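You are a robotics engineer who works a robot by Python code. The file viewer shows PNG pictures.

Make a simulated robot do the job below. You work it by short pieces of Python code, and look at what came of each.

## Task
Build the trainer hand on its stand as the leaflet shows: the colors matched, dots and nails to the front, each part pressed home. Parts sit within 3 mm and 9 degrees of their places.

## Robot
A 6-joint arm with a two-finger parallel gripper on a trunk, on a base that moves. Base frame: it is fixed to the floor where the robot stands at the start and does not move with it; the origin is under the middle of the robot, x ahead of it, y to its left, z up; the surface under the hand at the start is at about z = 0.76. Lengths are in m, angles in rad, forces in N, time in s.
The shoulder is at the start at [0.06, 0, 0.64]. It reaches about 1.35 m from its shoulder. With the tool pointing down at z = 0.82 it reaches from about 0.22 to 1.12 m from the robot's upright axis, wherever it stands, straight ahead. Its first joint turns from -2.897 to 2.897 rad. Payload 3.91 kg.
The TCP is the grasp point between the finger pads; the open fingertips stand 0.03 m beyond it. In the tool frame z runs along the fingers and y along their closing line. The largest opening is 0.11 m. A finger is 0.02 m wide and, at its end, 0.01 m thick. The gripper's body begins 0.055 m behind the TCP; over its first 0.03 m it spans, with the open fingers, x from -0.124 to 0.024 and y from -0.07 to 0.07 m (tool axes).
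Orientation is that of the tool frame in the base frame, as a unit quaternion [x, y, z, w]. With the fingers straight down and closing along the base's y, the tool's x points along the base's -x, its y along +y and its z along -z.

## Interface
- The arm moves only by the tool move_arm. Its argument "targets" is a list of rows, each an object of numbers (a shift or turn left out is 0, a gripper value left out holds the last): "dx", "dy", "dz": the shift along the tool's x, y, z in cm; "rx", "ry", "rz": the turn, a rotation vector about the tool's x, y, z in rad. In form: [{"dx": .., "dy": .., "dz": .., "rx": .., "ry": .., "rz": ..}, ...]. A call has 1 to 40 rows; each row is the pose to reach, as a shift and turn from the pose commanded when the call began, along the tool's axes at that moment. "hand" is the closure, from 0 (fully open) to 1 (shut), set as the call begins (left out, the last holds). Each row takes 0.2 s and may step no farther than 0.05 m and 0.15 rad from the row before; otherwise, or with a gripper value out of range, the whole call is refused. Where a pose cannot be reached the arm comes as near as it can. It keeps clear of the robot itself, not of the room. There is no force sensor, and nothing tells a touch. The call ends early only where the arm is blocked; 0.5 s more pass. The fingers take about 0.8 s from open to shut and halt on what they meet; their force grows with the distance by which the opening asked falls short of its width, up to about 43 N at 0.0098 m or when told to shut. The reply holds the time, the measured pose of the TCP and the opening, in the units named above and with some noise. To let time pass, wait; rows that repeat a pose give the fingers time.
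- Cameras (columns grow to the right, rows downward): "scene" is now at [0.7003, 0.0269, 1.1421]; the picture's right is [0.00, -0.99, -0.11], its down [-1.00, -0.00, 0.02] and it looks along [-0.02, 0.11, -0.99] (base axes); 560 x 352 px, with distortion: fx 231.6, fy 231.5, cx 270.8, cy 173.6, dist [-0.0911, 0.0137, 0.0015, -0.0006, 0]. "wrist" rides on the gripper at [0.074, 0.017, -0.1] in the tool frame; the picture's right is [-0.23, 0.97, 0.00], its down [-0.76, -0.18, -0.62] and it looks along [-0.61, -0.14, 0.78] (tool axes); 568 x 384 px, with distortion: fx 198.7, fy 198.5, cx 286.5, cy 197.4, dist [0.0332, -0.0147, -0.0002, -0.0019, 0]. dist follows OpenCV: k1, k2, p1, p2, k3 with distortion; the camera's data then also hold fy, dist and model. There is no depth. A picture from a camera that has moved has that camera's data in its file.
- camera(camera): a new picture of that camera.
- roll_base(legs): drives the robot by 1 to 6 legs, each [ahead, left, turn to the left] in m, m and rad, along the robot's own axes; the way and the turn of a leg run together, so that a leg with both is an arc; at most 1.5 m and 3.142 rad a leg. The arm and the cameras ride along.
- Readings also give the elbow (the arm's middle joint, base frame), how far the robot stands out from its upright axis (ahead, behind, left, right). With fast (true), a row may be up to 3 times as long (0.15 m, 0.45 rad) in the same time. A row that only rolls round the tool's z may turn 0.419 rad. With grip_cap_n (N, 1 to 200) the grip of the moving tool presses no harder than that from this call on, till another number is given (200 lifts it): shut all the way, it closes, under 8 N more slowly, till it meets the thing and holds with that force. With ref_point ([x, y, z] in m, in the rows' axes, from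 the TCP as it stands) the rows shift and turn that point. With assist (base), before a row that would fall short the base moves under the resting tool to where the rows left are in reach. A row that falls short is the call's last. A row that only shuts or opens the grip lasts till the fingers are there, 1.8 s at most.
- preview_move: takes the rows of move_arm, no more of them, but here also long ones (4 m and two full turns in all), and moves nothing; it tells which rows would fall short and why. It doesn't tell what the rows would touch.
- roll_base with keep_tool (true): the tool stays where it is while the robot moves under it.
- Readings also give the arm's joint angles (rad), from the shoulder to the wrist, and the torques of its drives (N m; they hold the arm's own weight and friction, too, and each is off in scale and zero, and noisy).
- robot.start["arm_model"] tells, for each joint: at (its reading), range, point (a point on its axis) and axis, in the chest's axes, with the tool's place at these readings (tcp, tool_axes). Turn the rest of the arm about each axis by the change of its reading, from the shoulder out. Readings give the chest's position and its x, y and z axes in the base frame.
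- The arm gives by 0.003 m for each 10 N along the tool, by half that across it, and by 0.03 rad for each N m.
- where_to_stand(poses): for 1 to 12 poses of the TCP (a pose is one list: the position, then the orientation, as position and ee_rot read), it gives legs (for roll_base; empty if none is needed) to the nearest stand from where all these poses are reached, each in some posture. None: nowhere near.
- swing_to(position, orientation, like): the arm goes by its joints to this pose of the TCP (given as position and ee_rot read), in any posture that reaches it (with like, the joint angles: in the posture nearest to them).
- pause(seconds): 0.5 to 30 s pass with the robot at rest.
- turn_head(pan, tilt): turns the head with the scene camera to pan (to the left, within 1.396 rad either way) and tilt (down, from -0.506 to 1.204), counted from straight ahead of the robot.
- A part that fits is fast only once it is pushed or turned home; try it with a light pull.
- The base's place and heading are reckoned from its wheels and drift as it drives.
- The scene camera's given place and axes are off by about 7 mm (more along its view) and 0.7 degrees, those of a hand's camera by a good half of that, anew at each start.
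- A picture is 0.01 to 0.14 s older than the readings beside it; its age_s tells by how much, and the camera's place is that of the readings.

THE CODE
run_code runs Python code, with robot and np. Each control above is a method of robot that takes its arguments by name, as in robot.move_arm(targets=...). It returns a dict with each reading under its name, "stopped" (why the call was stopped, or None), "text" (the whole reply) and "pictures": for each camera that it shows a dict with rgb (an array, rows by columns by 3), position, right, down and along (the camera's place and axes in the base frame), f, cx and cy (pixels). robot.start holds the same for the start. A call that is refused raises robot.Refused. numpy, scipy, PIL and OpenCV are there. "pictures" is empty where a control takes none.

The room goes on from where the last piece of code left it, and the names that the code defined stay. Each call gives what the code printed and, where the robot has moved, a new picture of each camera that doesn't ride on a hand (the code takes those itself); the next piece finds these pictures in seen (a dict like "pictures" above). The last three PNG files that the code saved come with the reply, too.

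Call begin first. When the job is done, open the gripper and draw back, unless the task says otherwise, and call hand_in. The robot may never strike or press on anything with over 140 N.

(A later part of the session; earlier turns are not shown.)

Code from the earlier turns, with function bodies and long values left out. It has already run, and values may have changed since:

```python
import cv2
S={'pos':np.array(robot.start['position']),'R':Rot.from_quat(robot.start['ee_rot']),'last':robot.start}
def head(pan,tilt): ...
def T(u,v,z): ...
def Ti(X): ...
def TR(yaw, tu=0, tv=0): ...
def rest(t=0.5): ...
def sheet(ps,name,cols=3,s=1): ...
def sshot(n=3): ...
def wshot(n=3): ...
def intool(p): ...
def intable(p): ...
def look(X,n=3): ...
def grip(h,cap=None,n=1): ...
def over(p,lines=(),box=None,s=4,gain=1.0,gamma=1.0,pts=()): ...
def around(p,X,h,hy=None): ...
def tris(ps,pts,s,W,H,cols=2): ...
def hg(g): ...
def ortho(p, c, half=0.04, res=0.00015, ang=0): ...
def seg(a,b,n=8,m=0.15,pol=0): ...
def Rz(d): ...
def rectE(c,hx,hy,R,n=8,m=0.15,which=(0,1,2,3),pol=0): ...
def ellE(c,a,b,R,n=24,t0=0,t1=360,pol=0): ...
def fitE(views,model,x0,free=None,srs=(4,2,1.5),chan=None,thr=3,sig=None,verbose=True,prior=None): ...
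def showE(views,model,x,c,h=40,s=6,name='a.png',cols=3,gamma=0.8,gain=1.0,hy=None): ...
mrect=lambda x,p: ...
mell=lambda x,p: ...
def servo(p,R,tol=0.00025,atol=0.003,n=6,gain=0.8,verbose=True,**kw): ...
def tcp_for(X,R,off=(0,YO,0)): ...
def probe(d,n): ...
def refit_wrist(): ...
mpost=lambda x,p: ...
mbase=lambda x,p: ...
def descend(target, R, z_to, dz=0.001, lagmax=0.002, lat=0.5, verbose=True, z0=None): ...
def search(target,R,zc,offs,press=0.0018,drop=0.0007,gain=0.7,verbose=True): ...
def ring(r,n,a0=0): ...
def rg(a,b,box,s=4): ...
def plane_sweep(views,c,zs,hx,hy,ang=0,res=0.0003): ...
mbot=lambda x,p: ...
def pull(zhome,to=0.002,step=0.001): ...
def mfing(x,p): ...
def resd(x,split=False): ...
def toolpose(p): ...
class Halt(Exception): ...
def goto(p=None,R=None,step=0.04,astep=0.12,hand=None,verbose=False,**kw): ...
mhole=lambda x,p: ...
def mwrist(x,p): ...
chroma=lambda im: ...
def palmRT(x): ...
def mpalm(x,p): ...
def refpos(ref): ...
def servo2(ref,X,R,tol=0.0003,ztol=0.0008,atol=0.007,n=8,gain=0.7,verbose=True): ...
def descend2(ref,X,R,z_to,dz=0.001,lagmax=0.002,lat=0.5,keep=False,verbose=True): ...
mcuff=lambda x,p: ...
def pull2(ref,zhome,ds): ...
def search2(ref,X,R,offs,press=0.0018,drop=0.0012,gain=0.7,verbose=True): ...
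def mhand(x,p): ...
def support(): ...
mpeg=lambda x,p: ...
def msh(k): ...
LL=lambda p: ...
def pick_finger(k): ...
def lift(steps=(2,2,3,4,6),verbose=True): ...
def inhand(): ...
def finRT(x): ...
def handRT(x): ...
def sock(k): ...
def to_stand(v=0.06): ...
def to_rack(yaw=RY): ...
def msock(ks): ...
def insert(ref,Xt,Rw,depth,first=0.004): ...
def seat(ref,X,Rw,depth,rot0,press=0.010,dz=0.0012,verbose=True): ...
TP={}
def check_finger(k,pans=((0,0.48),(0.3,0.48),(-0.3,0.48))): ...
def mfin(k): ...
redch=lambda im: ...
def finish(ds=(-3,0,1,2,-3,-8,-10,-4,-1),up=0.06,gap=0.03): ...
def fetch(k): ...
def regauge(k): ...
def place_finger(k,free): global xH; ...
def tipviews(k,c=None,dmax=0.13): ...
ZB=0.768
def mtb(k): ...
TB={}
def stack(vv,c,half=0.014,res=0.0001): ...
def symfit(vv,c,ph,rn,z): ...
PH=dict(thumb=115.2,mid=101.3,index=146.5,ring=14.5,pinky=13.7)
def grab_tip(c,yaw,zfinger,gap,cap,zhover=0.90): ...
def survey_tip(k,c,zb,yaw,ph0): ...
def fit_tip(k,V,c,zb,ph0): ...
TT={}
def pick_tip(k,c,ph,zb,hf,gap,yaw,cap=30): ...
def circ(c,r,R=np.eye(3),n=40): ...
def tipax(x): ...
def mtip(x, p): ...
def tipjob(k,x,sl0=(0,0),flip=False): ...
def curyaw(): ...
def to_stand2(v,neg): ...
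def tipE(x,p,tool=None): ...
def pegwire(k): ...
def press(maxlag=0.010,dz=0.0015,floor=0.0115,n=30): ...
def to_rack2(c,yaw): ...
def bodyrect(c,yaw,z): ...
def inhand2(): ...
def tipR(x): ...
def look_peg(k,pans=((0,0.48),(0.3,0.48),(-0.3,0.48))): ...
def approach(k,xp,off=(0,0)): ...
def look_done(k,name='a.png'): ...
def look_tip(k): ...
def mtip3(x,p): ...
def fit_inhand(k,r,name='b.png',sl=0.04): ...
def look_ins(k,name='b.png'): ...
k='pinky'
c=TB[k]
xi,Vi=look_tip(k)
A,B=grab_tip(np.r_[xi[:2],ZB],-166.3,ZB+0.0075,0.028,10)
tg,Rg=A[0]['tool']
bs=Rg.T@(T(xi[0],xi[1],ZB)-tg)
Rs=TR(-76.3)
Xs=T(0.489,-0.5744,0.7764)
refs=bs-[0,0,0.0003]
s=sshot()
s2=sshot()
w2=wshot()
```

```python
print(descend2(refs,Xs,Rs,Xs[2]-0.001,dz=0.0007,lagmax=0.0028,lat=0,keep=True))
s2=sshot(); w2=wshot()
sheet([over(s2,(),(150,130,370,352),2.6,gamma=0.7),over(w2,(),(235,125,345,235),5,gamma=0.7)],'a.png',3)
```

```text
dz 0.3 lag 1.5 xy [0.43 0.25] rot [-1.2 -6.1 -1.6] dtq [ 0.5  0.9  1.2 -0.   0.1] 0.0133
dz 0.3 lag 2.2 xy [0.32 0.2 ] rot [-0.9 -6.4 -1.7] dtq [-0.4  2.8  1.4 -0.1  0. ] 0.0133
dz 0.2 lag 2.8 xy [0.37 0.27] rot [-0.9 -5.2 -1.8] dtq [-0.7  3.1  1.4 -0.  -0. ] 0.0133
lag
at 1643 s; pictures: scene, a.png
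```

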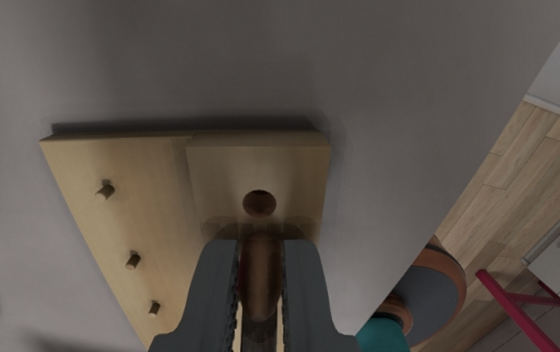

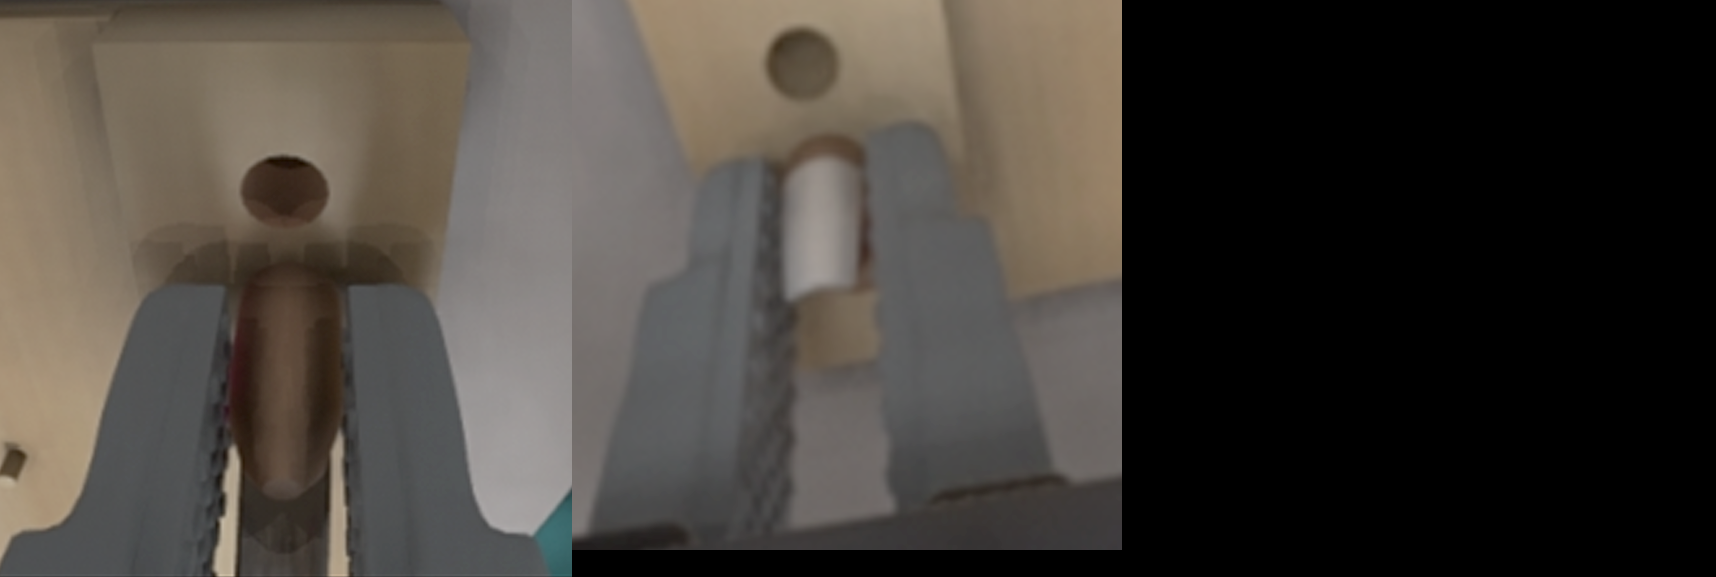

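```python
goto(S['pos']+[0,0,0.0008]); grip(hg(0.030),n=3); rest()
goto(S['pos']+[0,0,0.07],step=0.008); rest()
c0=np.array([0.4893,-0.5742,0.7764]); ZS=0.7764
Vm2=survey_tip(k,c0,ZS,-76.3,103.7)
goto(T(c0[0],c0[1],0.90),TR(-166.3))
Vm=survey_tip(k,c0,ZS,-166.3,103.7)
xm,pm,xxm=fit_tip(k,Vm+Vm2,c0,ZS,103.7)
for vv in (Vm,Vm2):
    r=symfit([p for p in vv if p['cam']=='scene'],xm[:2],103.7,xm[3]+0.0007,ZS+0.0412); print(r[:3])
ims=[]
for z in (0.0402,0.0412,0.0422):
    st=stack([p for p in Vm+Vm2 if p['cam']=='scene'],[*xm[:2],ZS+z],0.016).mean(0); im=np.ascontiguousarray(np.clip(st*1.2,0,255).astype(np.uint8))
    im=cv2.warpAffine(im,cv2.getRotationMatrix2D((159.5,159.5),-103.7,1),(320,320),flags=cv2.INTER_CUBIC); im=cv2.resize(im,None,fx=1.8,fy=1.8,interpolation=cv2.INTER_CUBIC)
    for yy in range(120,260,40): cv2.line(im,(0,yy),(575,yy),(0,255,0),1)
    cv2.line(im,(288,0),(288,575),(0,255,0),1); ims.append(dict(rgb=im))
sheet(ims,'a.png',3)
```

```text
gap 0.0303 None
fit [0.48927, -0.57421, 0.7767, 0.00711] 
  sd [3e-05, 3e-05] 
  n [14, 13, 16, 13, 13, 16, 11, 13, 9, 12, 16, 13, 12, 12] med [0.07, 0.15, 0.15, 0.3, 0.21, 0.07, 0.25, 0.24, 0.58, 0.17, 0.3, 0.33, 0.15, 0.09]
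nail 105.7 [104.03   0.12] 0.935
(np.float64(105.45), array([105.6012,  -0.0053]), np.float64(0.8061939486730669))
(np.float64(105.7), array([104.1701,   0.1183]), np.float64(0.9849160495546586))
at 1679 s; pictures: scene, b.png, a.png
```

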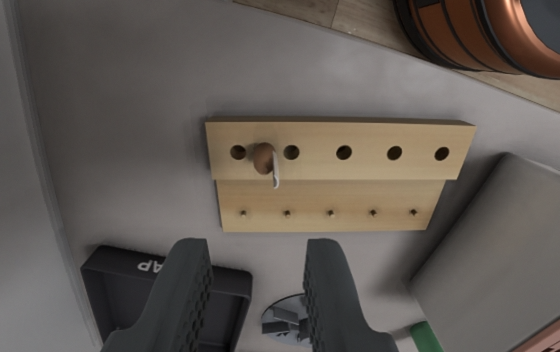

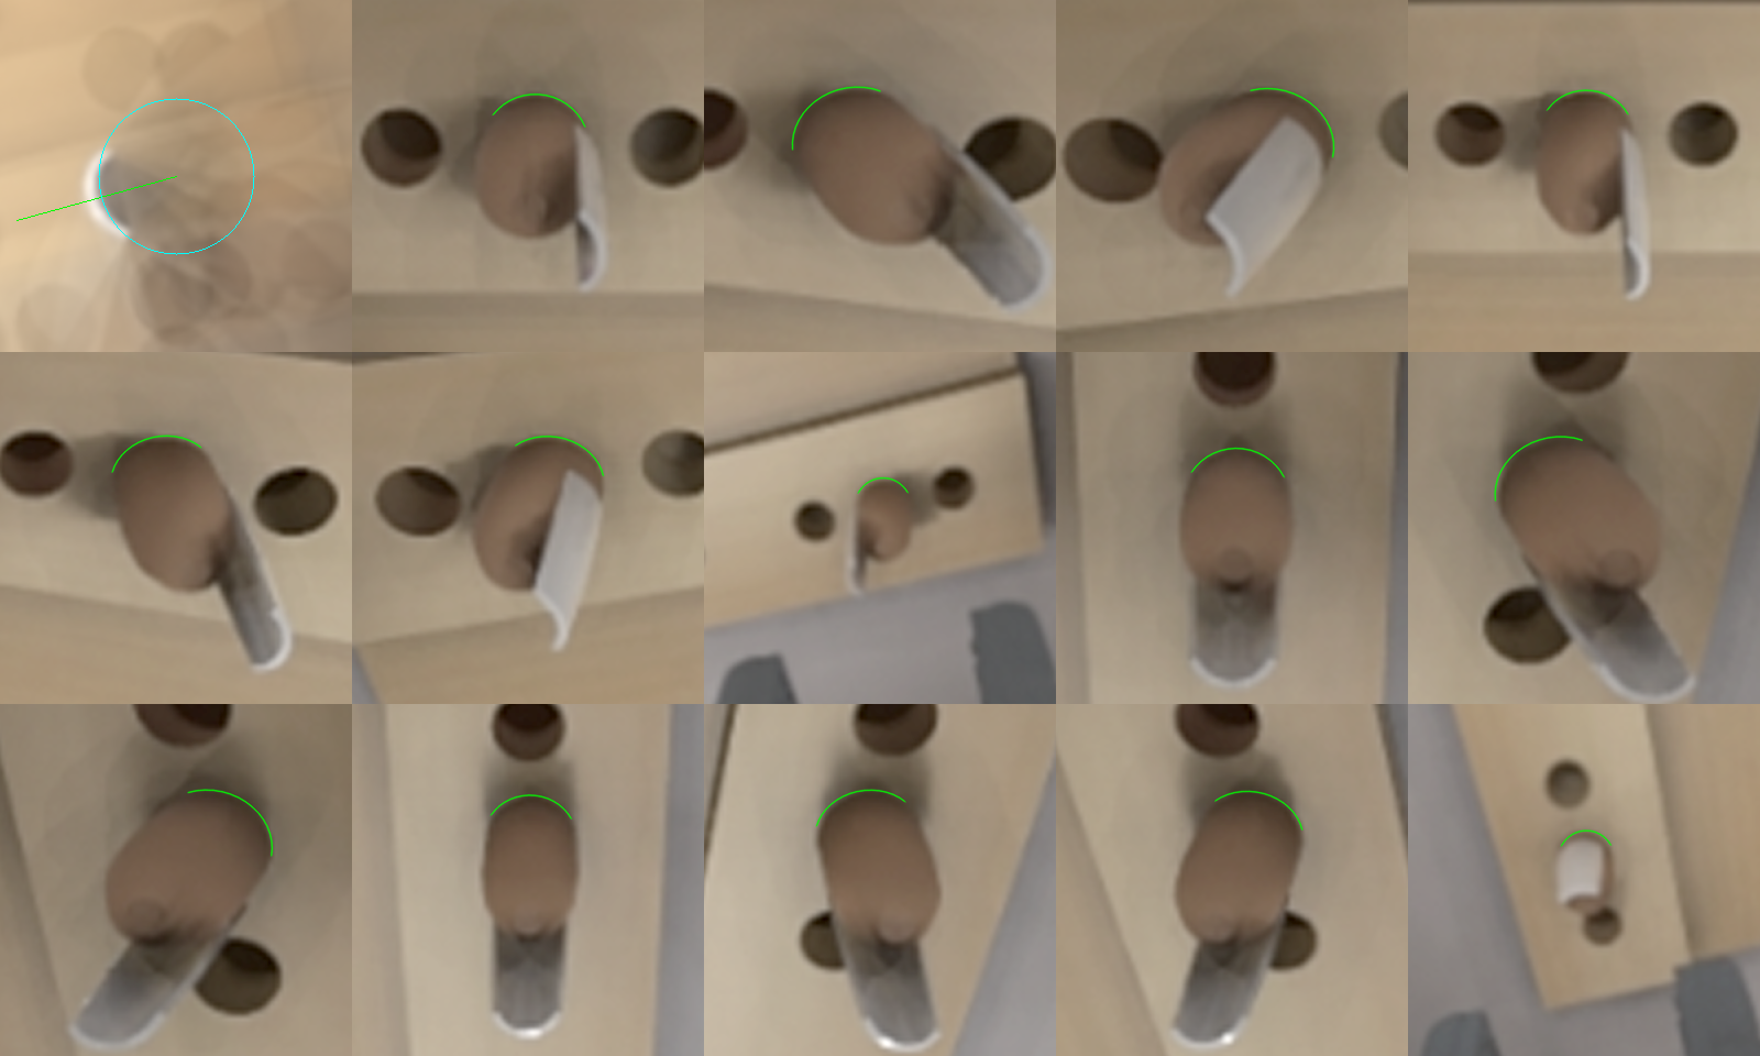

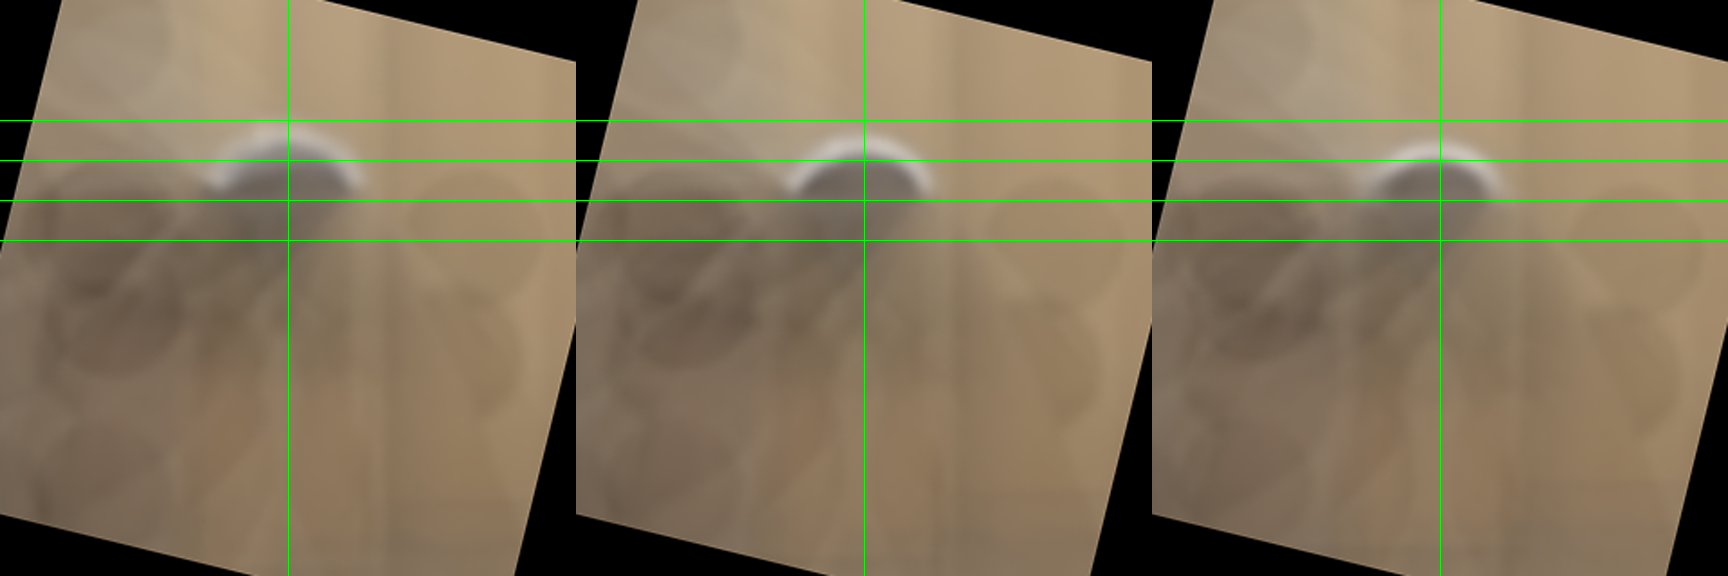

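```python
PH[k]=104.8; TB[k]=xm.copy()
pick_tip(k,xm,104.8,ZS,0.008,0.028,-165.2,cap=35)
lift((2,2,3,4,6))
goto(S['pos']+[0,0,0.075],step=0.015)
V=inhand2(); TT[k]['V']=V; print(S['last']['finger_gap'])
xv=fit_inhand(k,0.0070)
```

```text
servo err [-0.06 -0.59 -0.62] [-2.9 -2.6 -1.9] 3
  servo err [-0.15 -0.56  0.48] [-2.9 -2.5 -2. ] 10
gap 0.0137 None
dtq [-1.    1.9   0.31  0.91  0.08 -0.13  0.07]
base [-0.0002  0.001   0.0375] R [ 0.0031 -3.1399  0.0054]
[0.  0.  0.1] lag -1.9 [-0.1 -0.9 -1. ]
[ 0.6 -0.1  2.9] lag -1.1 [-0.  -1.9 -1.1]
[-0.1 -0.4  6.4] lag -0.6 [ 0.3 -1.4 -1.1]
[-0.1  0.7 10. ] lag -1.0 [ 0.2 -1.6 -1.3]
[-0.8  0.3 16.1] lag -0.9 [-0.  -1.5 -1.3]
0.0137
fit [-0.00023, 0.00103, 0.03752, 0.007, -0.00169, -0.00343, 0.025, 0.00555, 0.0044, 0.00546, 0.00522] 
  sd [6e-05, 5e-05] 
  n [38] med [0.61]
fit [0.00044, -8e-05, 0.03741, 0.00683, -0.00169, 0.04594, 0.025, 0.00555, 0.0044, 0.00546, 0.00522] 
  sd [5e-05, 5e-05, 0.00017, 0.0001, 0.00354] 
  n [37, 20, 16, 20] med [0.15, 0.09, 0.05, 0.06]
at 1710 s; pictures: scene, a.png, b.png
```

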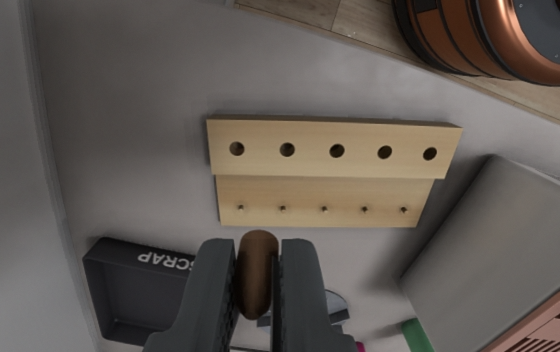

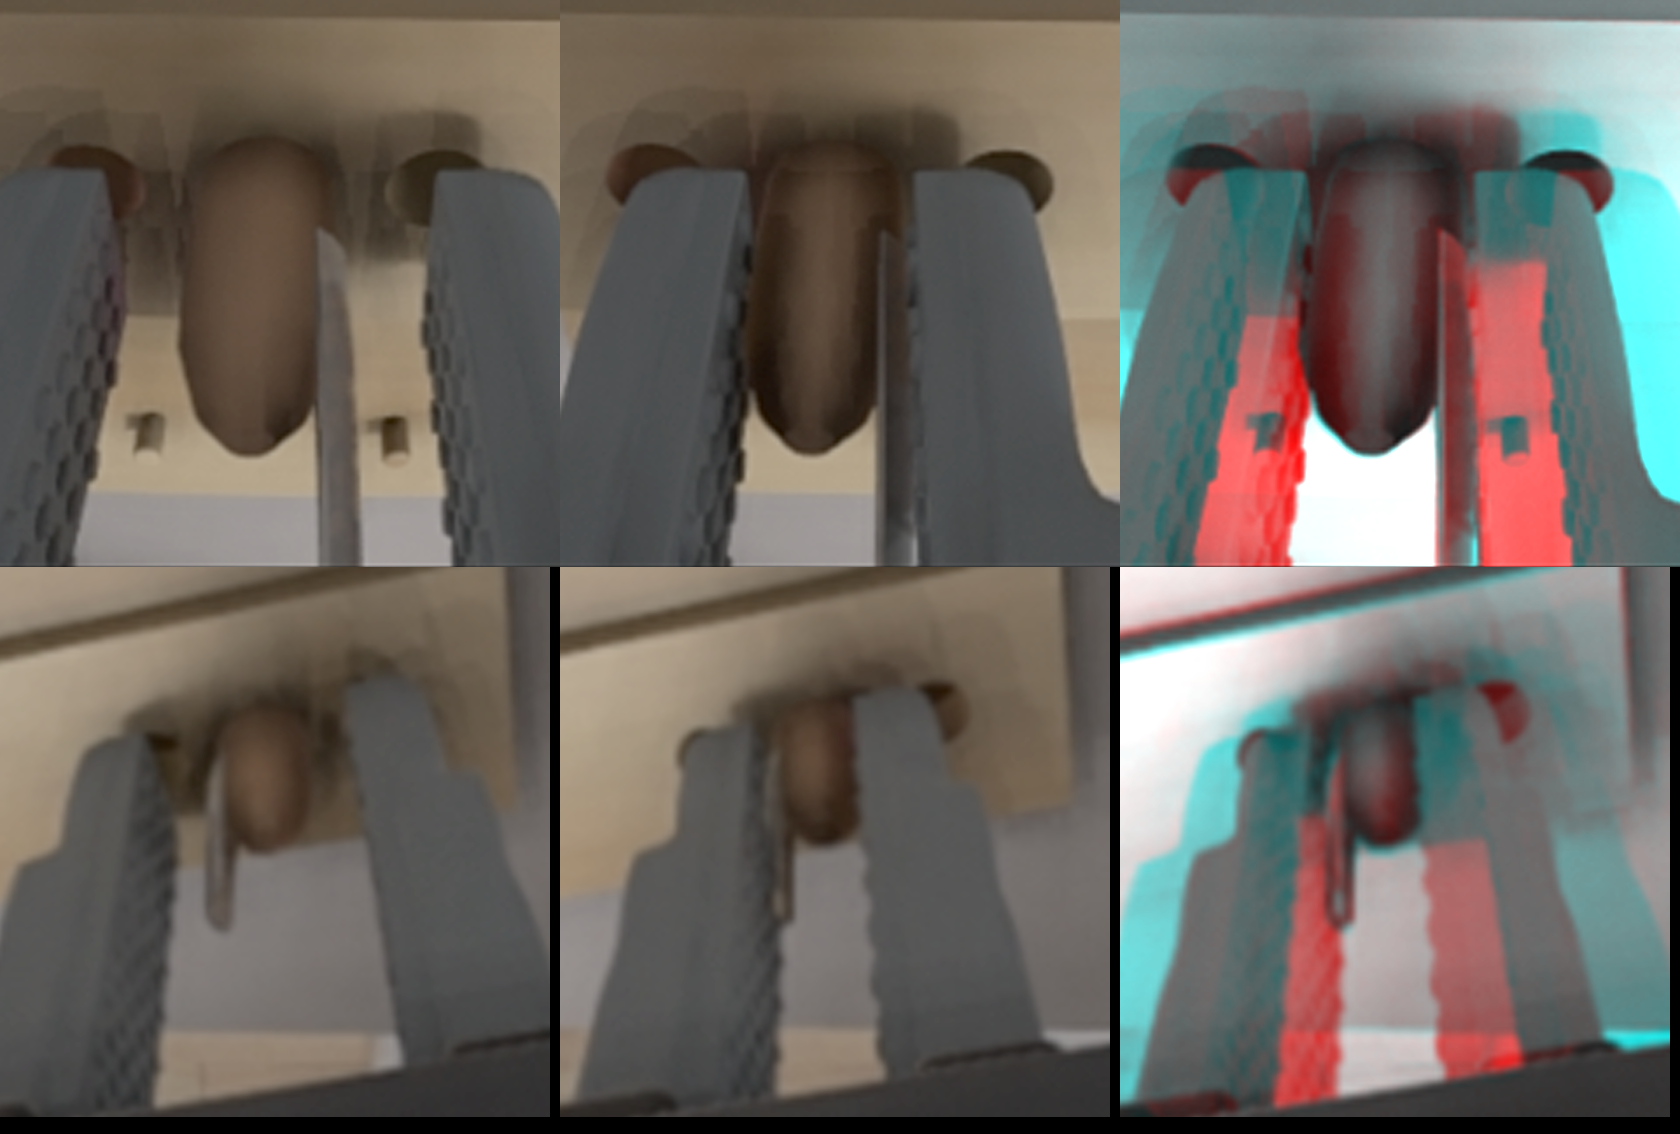

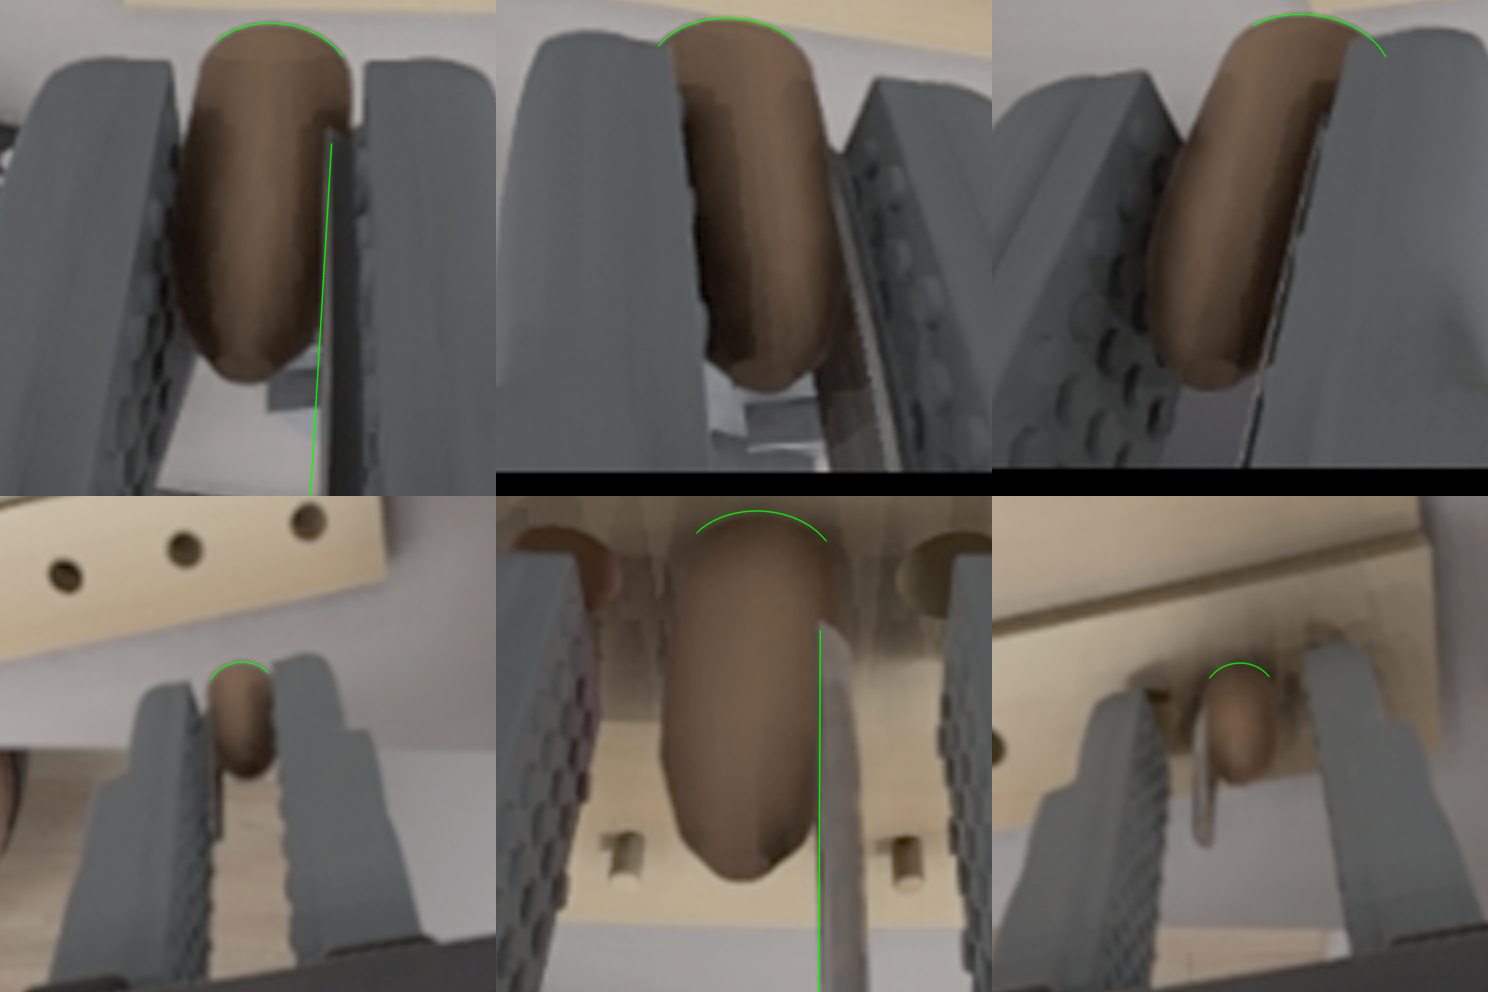

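```python
A=[intool(p) for p in TT[k]['A']]; V=TT[k]['V']
bx=(225,222,295,352)
ims=[over(p,(),bx,7,gamma=0.6,gain=g) for p,g in((A[0],1.2),(V[0],1.6))]
bw=(268,145,310,210)
ims+=[over(p,(),bw,14,gamma=0.6,gain=g) for p,g in((A[1],1.2),(V[3],1.4))]
for i,im in enumerate(ims):
    I=im['rgb']; s=7 if i<2 else 14
    for c in range(0,I.shape[1],s*10): cv2.line(I,(c,0),(c,I.shape[0]),(0,255,0),1)
sheet(ims,'a.png',4,0.8)
np.set_printoptions(linewidth=200)
for r in (258,270,285,300,320,345):
    print(r); print('  A',A[0]['rgb'][r,266:284].mean(1).round().astype(int)); print('  V',V[0]['rgb'][r,266:284].mean(1).round().astype(int))
```

```text
258
  A [44 43 41 39 44 61 63 65 66 57 40 36 37 36 37 42 43 42]
  V [25 23 22 18 18 27 33 25 22 18 16 18 30 36 36 39 48 53]
270
  A [42 42 41 39 41 51 63 62 59 59 63 69 76 82 86 88 89 87]
  V [19 17 15 14 20 38 32 16 14 16 16 17 22 30 34 36 42 48]
285
  A [ 34  33  32  32  38  48  58  61  59  57  55  54  54  60  81 102 107 107]
  V [14 11 11  8 19 42 35 16 13 15 15 15 18 30 37 38 42 46]
300
  A [ 24  24  24  29  37  54  58  59  59  58  57  56  55  58  69  95 110 111]
  V [10 10 10 13 28 52 39 15 12 14 15 15 18 26 35 34 34 46]
320
  A [133 134 134 127  80  49  66  64  57  56  55  54  51  51  56  71 102 126]
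  V [41 40 40 40 49 59 39 14 11 13 13 14 16 16 25 42 48 49]
345
  A [128 128 129 130 115  74  75  74  63  58  56  55  54  52  49  48  64 101]
  V [116 117 116  98  65  46  15  10  11  12  12  14  14  16  23  33  43  40]
at 1710 s; pictures: a.png
```

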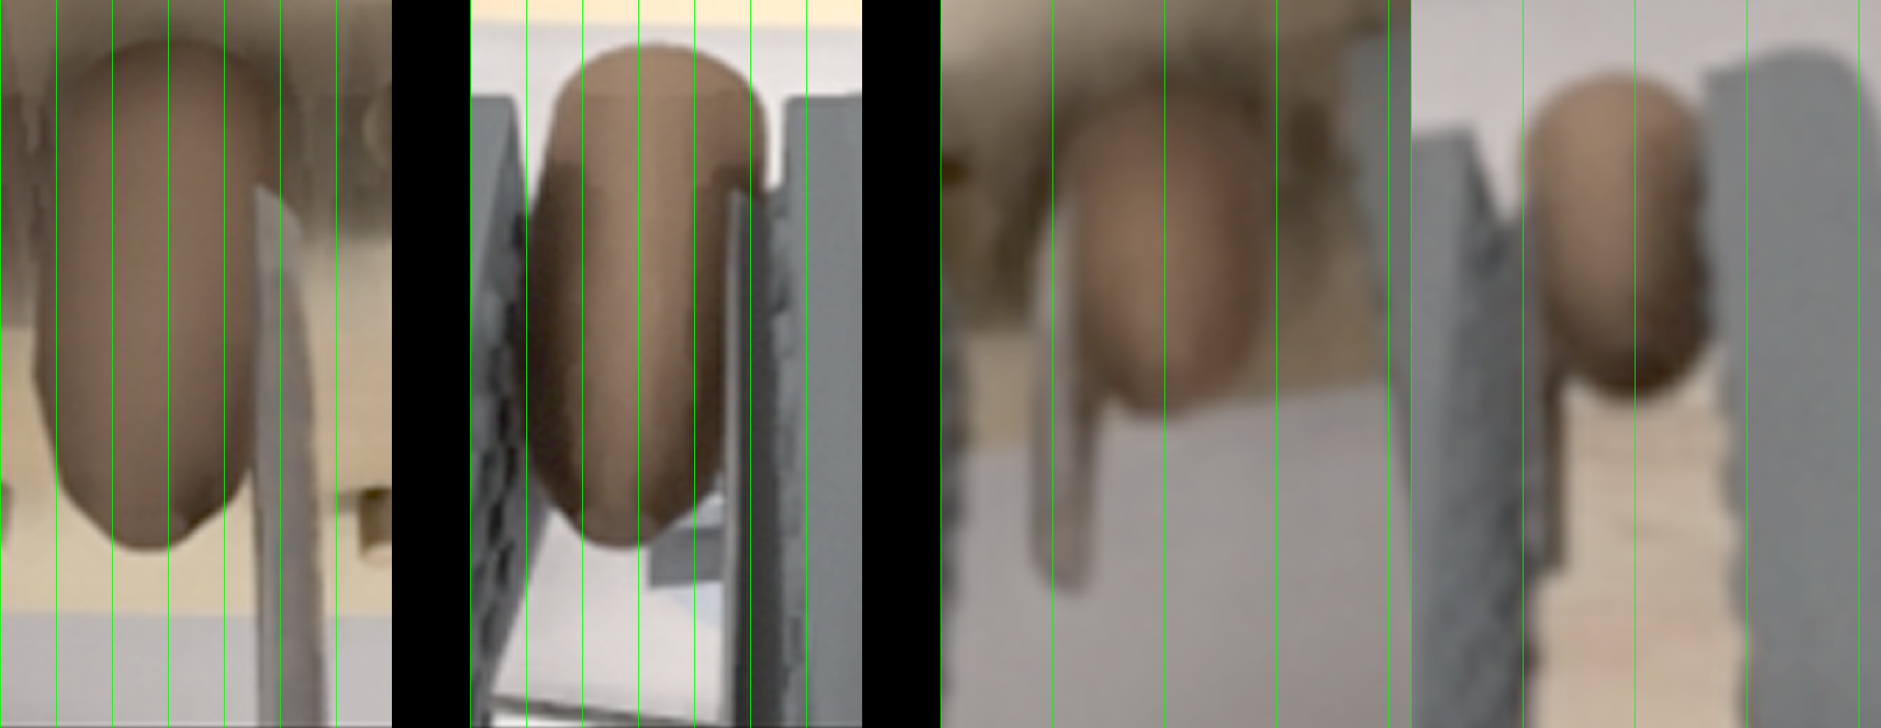

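```python
def outline(p,rows):
    im=p['rgb'].astype(float); c=(im[...,0]-im[...,2])/(im.sum(2)+12); out=[]
    for r in rows:
        pr=c[r,222:290]; m=np.median(pr[28:38]); o=[]
        i=33
        while i>0 and pr[i]>m*0.55: i-=1
        l=222+i+(m*0.55-pr[i])/(pr[i+1]-pr[i]+1e-9)
        i=33
        while i<67 and pr[i]>m*0.55: i+=1
        rr=222+i-(m*0.55-pr[i])/(pr[i-1]-pr[i]+1e-9)
        out.append((r,round(l,1),round(rr,1),round((l+rr)/2,1)))
    return out
print('A',outline(A[0],(300,305,308,311,314,317))); print('V',outline(V[0],(236,240,245,250,300,305,308,311,314,317)))
ims=[]
for kk in ('index','ring','mid','pinky'):
    for p in (TT[kk]['A'][0],TT[kk]['V'][0]):
        im=p['rgb'].astype(float); c=(im[...,0]-im[...,2])/(im.sum(2)+12)
        q=dict(p); q['rgb']=np.repeat(np.clip(128+c*700,0,255).astype(np.uint8)[...,None],3,2)
        ims.append(over(q,(),(222,215,292,352),6)['rgb'])
sheet([dict(rgb=np.dstack([ims[i][...,0],ims[i+1][...,0],ims[i+1][...,0]])) for i in (0,2,4,6)],'a.png',4)
```

```text
A [(300, np.float64(201.1), np.float64(270.4), np.float64(235.8)), (305, np.float64(190.6), np.float64(270.2), np.float64(230.4)), (308, np.float64(200.7), np.float64(268.8), np.float64(234.7)), (311, np.float64(224.4), np.float64(270.4), np.float64(247.4)), (314, np.float64(225.6), np.float64(264.0), np.float64(244.8)), (317, np.float64(242.1), np.float64(259.6), np.float64(250.8))]
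V [(236, np.float64(242.4), np.float64(273.4), np.float64(257.9)), (240, np.float64(240.3), np.float64(275.8), np.float64(258.1)), (245, np.float64(239.3), np.float64(276.9), np.float64(258.1)), (250, np.float64(238.3), np.float64(276.9), np.float64(257.6)), (300, np.float64(234.6), np.float64(269.6), np.float64(252.1)), (305, np.float64(235.8), np.float64(268.9), np.float64(252.3)), (308, np.float64(237.1), np.float64(267.1), np.float64(252.1)), (311, np.float64(239.6), np.float64(264.5), np.float64(252.0)), (314, np.float64(242.2), np.float64(260.8), np.float64(251.5)), (317, np.float64(244.5), np.float64(257.6), np.float64(251.0))]
at 1710 s; pictures: a.png
```

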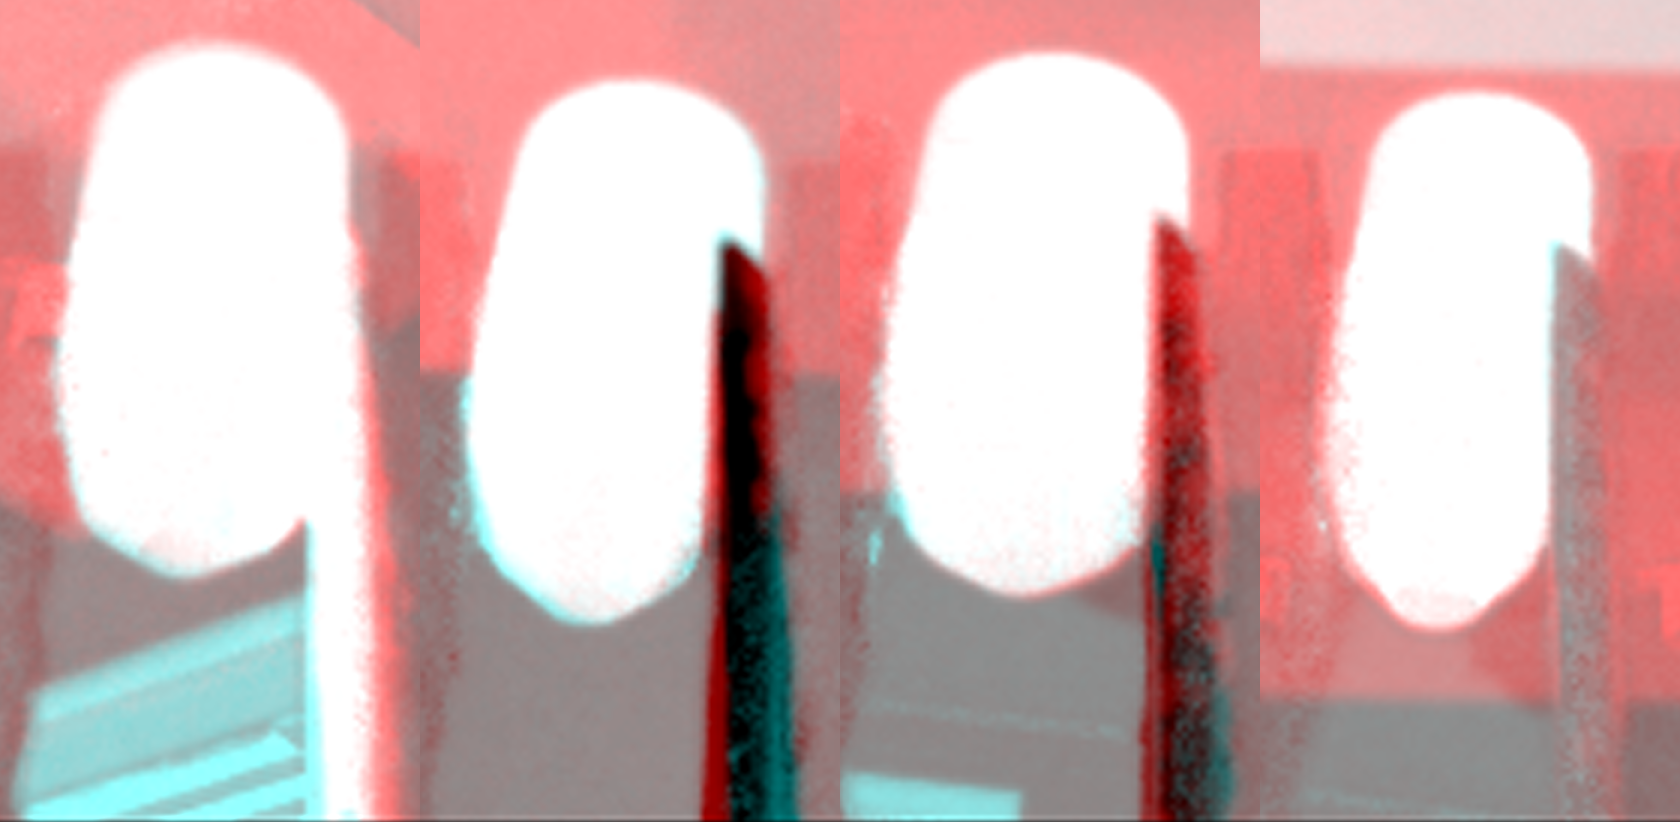

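```python
xv[5]=0.02; xv[4]=0.0; xv[0]=0.0004; xv[1]=0.0
xv=fitE(V[:1],mtip3,xv,free=(9,10),srs=(2,1.5),thr=1.0,verbose=False)
TT[k]['x']=xv.copy()
ref,X,Rw=tipjob(k,xv)
to_stand2(TP[k][1],True)
servo2(ref,X+[0,0,0.075],Rw,tol=0.0008,n=4)
l0=refpos(ref)[0]-S['pos']
for i in range(2):
    goto(S['pos']+[0,0,-0.024],step=0.008); rest(); print((Ti(refpos(ref)[0]-X)*1000).round(1),(Ti(refpos(ref)[0]-S['pos']-l0)*1000).round(1))
xp=look_peg(k)
w=wshot(); q=intool(w)
sheet([over(q,(),around(q,ref-[0,0,0.01],70),5,gamma=0.65)],'b.png',1)
```

```text
servo err [ 0.07 -0.73  0.69] [ 4.3 -4.5 -0.8] 2
[ 0.6  0.2 50. ] [ 0.7 -0.5 -0.3]
[ 0.6  0.6 25.8] [ 0.7 -0.1 -0.5]
fit [0.91903, 0.0321, 0.94891, 80.11359, 0.0039, 0.0027] 
  sd [4e-05, 5e-05, 1.28535] 
  n [21, 17, 17] med [0.18, 0.4, 0.11]
peg off [0.08 0.   0.  ] 80.11359410444854
at 1732 s; pictures: scene, a.png, b.png
```

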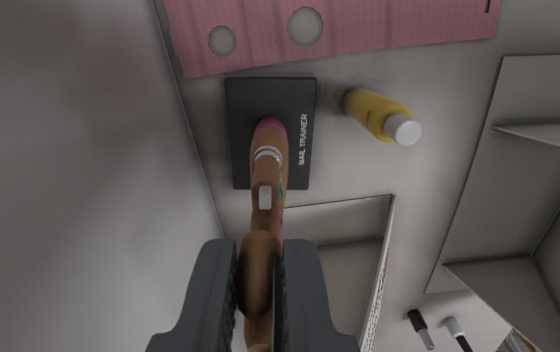

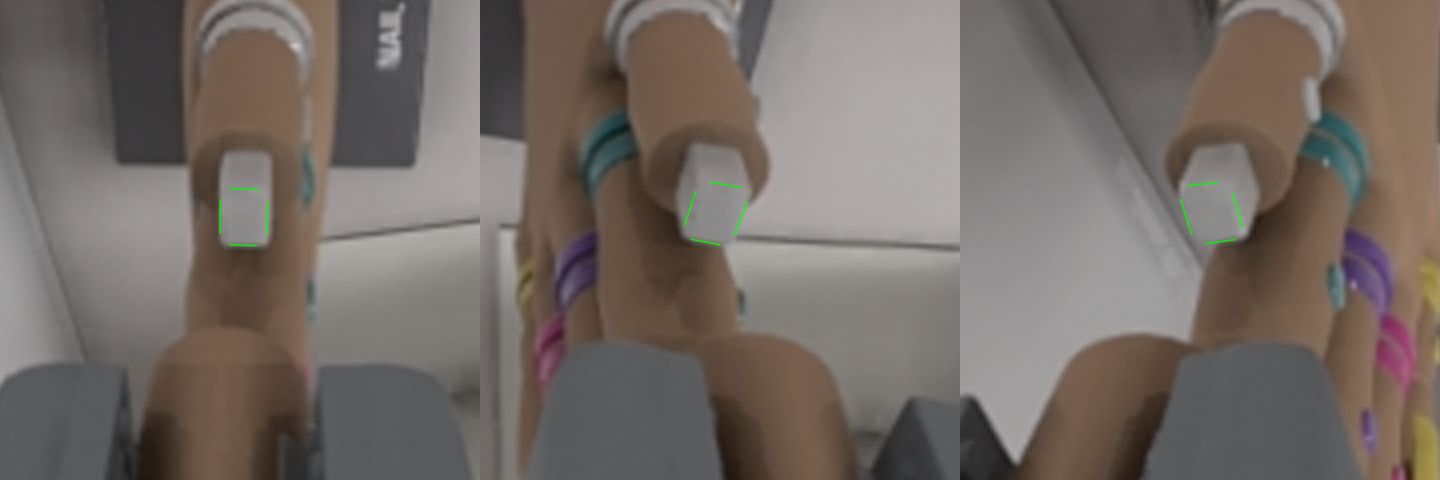

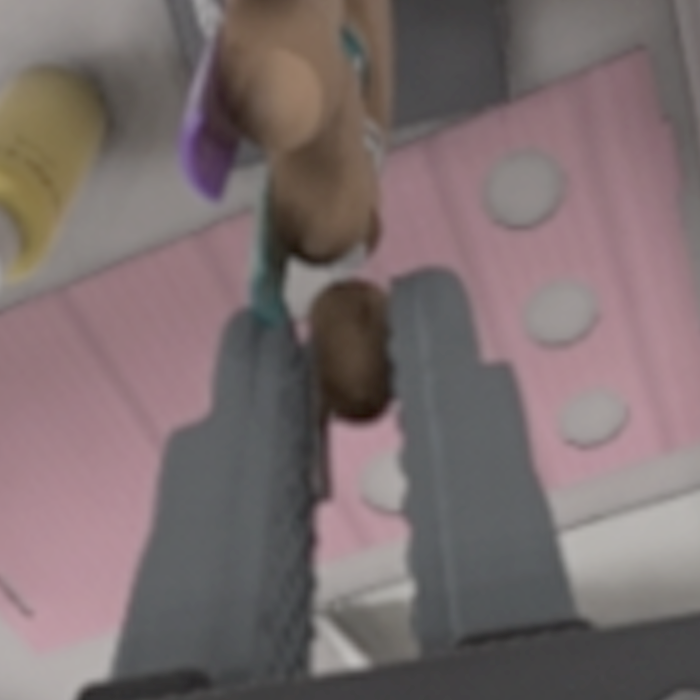

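```python
X=approach(k,(xp+TP[k])/2,off=(0.3,0))
press(0.0048,dz=0.001)
look_ins(k)
```

```text
servo err [-0.34  0.16  0.19] [ 4.6 -3.1 -0.8] 1
  servo err [0.03 0.36 0.19] [ 4.6 -3.1 -0.8] 10
dz 1.1 lag 0.3 xy [0.27 0.28] rot [-4.7  3.2  0.7] dtq [-0.3  0.3 -0.2 -0.1 -0. ] 0.0137
dz 0.5 lag 0.7 xy [0.42 0.13] rot [-4.6  3.2  0.8] dtq [ 0.2  0.5  0.2 -0.  -0.1] 0.0137
dz -0.2 lag 1.0 xy [-0.01 -0.18] rot [-3.5  3.1  0.9] dtq [ 0.4  0.8  0.5 -0.3  0. ] 0.0137
dz -1.3 lag 0.9 xy [-0.03 -0.26] rot [-3.2  3.   0.9] dtq [ 1.   2.   1.2 -0.3 -0.1] 0.0137
dz -1.9 lag 1.3 xy [-0.04 -0.25] rot [-3.   3.1  0.9] dtq [ 1.   2.5  1.8 -0.4 -0.1] 0.0137
dz -2.0 lag 2.2 xy [-0.04 -0.25] rot [-3.   3.1  0.9] dtq [ 1.   3.2  2.1 -0.4 -0.1] 0.0137
lag
dz -2.7 lag 2.5 xy [-0.09 -0.22] rot [ 1.5 -0.8  0.1] dtq [ 1.   4.2  3.2 -0.3 -0. ] 0.0137
dz -3.2 lag 3.0 xy [-0.09 -0.22] rot [ 1.5 -0.6  0. ] dtq [ 1.   4.3  3.1 -0.4 -0.1] 0.0137
dz -3.5 lag 3.7 xy [-0.07 -0.22] rot [ 1.5 -0.9  0.1] dtq [ 1.   5.1  3.6 -0.3 -0.1] 0.0137
dz -4.3 lag 3.9 xy [-0.03 -0.22] rot [ 1.5 -1.5  0.1] dtq [ 0.9  5.9  4.3 -0.3 -0. ] 0.0137
dz -4.5 lag 4.7 xy [-0.06 -0.3 ] rot [ 1.7 -1.7  0.2] dtq [ 2.2  6.3  4.5 -0.5 -0. ] 0.0137
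dz -7.1 lag 3.0 xy [-0.13 -0.26] rot [ 2.3 -0.7  0.2] dtq [ 1.4  5.2  3.5 -0.5 -0.2] 0.0137
dz -8.3 lag 2.9 xy [-0.14 -0.17] rot [ 1.9 -1.2  0. ] dtq [ 0.8  5.8  3.9 -0.5 -0.1] 0.0137
dz -8.3 lag 3.9 xy [-0.12 -0.18] rot [ 1.7 -1.6  0. ] dtq [ 1.1  6.6  3.8 -0.4 -0.1] 0.0137
dz -8.3 lag 4.9 xy [-0.1  -0.19] rot [ 1.6 -1.8  0. ] dtq [ 1.1  6.9  4.8 -0.4 -0.1] 0.0137
at 1753 s; pictures: scene, b.png
```

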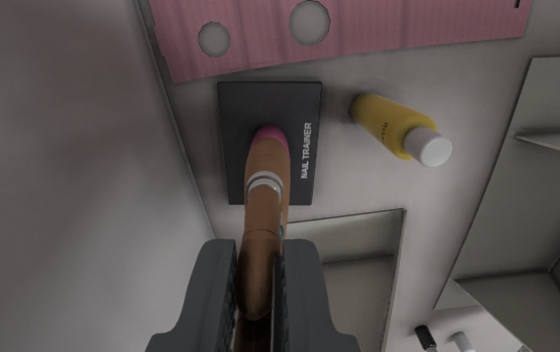

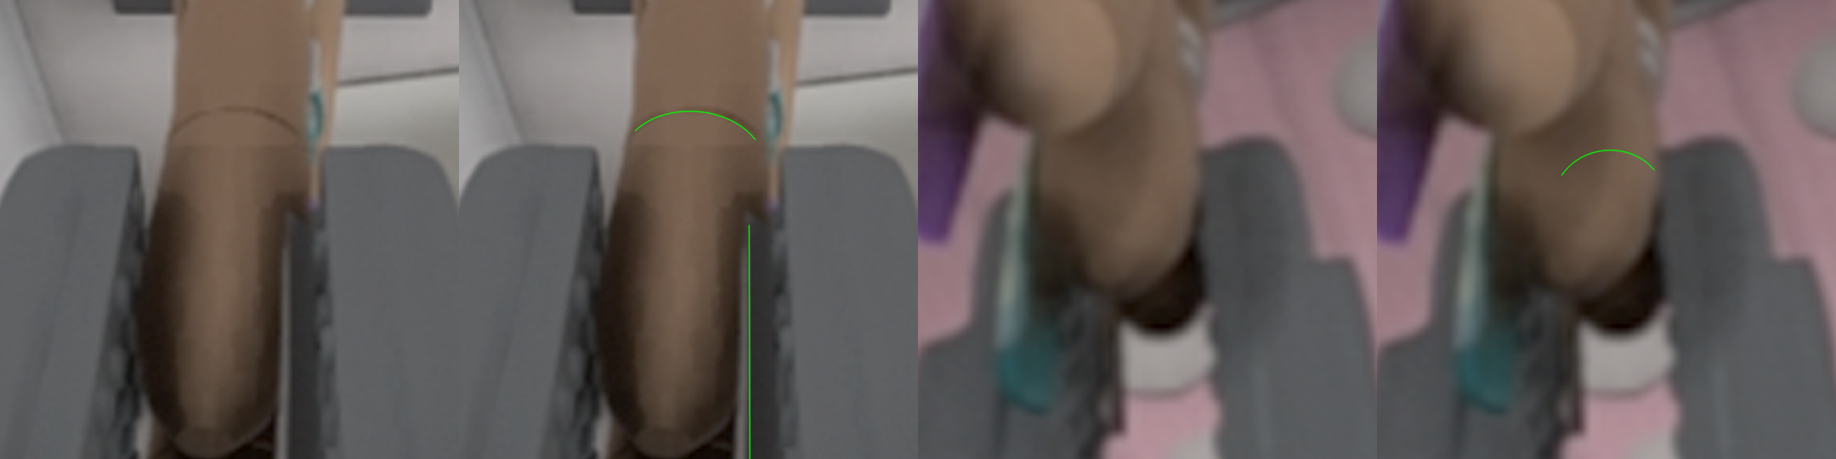

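```python
press(0.0095,floor=0.0098)
look_ins(k)
finish(up=0.095,gap=0.028)
Vd=look_done(k)
```

```text
dz -8.5 lag 6.2 xy [-0.19 -0.23] rot [ 1.5 -3.8  0.1] dtq [ 0.9 10.   6.8 -0.4  0.2] 0.0137
dz -8.5 lag 7.6 xy [-0.21 -0.2 ] rot [ 1.4 -4.9  0. ] dtq [ 0.8 12.1  8.6 -0.3  0.1] 0.0137
dz -8.6 lag 9.1 xy [-0.21 -0.04] rot [ 0.2 -6.5 -0.3] dtq [-0.8 15.7 10.8  0.1  0.2] 0.0137
dz -8.7 lag 10.5 xy [-0.29 -0.23] rot [-0.3 -7.6 -0.2] dtq [ 0.4 18.3 12.7  0.   0.4] 0.0137
pull -3.0 rise 0.05 [-1.6  7.9  3.8]
pull 0.0 rise 0.22 [-2.   2.4  0.2]
pull 1.0 rise 0.32 [-1.7  0.9 -1. ]
pull 2.0 rise 0.47 [ 0.  -2.1 -2.4]
pull -3.0 rise 0.55 [-2.   4.1  2.7]
pull -8.0 rise 0.19 [-0.  12.1  8.6]
pull -10.0 rise 0.05 [-1.8 15.5 10.9]
pull -4.0 rise 0.06 [0.2 7.7 4.1]
pull -1.0 rise 0.21 [-1.4  2.7  0.5]
gap 0.0284 None
at 1768 s; pictures: scene, b.png, a.png
```

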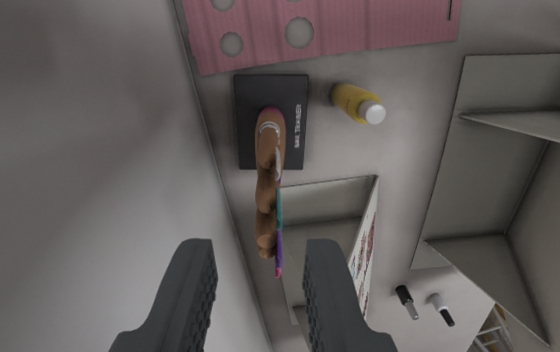

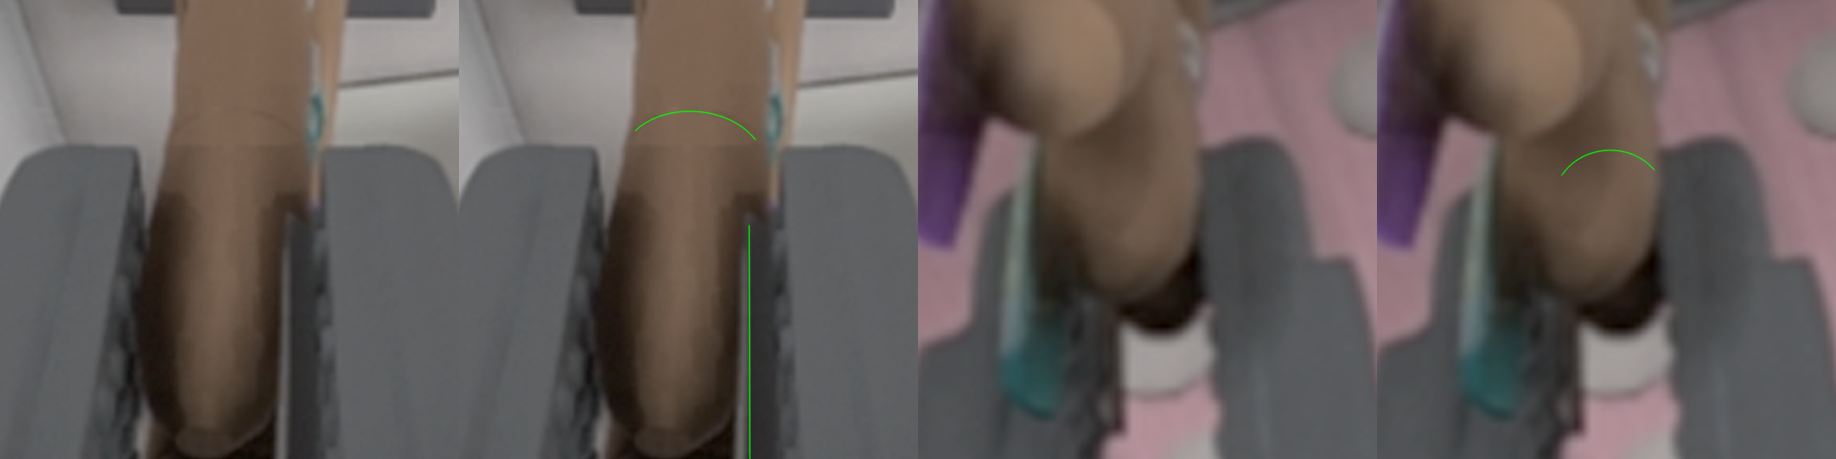

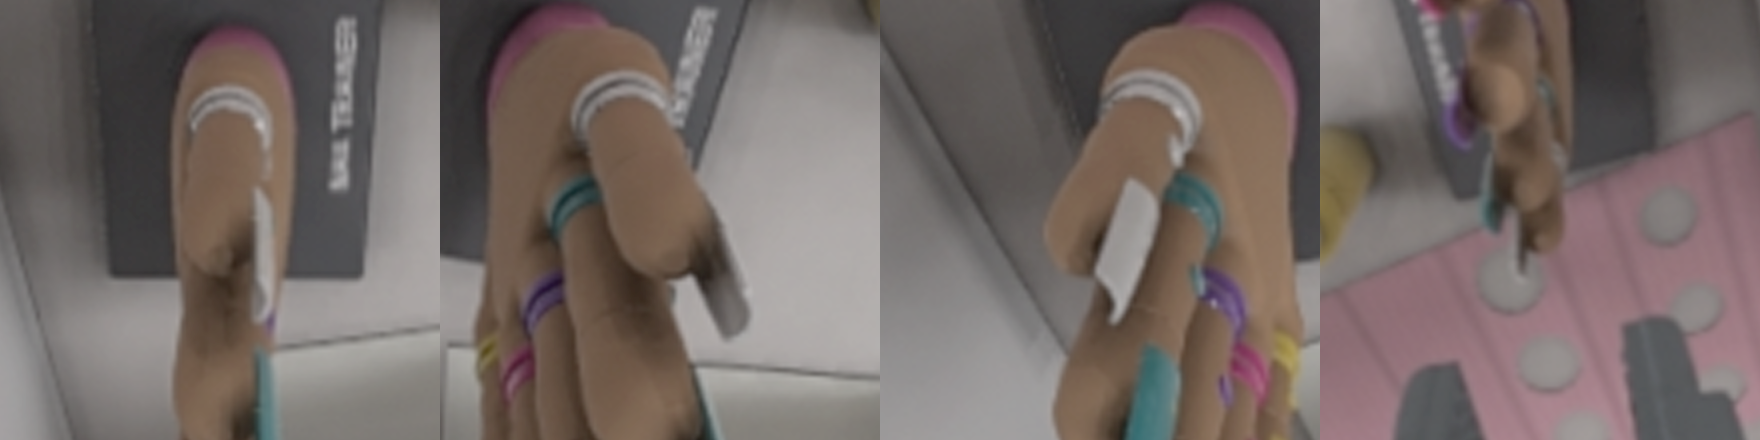

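```python
head(0,0.48); p=Ti(S['pos']); goto(T(p[0],p[1],1.11),step=0.02)
goto(T(0.82,0.04,1.11),TR(-98.5)); grip(0,cap=200)
goto(T(0.81,0.05,1.10),TR(-180)); goto(T(0.80,0.05,1.04),step=0.02); rest()
F=[intable(sshot())]
goto(T(0.80,0.05,1.11),step=0.02); goto(T(0.80,0.04,1.11),TR(-98.5)); goto(T(0.775,0.03,1.07),step=0.02)
for pn,tl in ((0.75,0.3),(0.6,0.3)): head(pn,tl); rest(); F.append(intable(sshot()))
head(0,0.48)
sheet([over(p,(),None,1.5,gamma=0.75) for p in F],'a.png',2)
```

```text
gap 0.11 None
Traceback (most recent call last):
  File "code147", line 3, in <module>
    goto(T(0.81,0.05,1.10),TR(-180)); goto(T(0.80,0.05,1.04),step=0.02); rest()
    ~~~~^^^^^^^^^^^^^^^^^^^^^^^^^^^^
  File "code51", line 12, in goto
    if 'every row' not in t: raise Halt(t)
                             ^^^^^^^^^^^^^
Halt: would fall short: row 1 (row 1: joint 6 at its end (1 is at the shoulder); short by 0.004 m and 0.209 rad; no clear posture reaches the last pose from here; it does with the base 0.1 m ahead and 0.0 to the left; it does with the tool turned by [-0.122, -0.227, 0.0] rad about the base axes; with assist the robot looks for a place from which the rows are in reach)
at 1772 s; pictures: scene
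```

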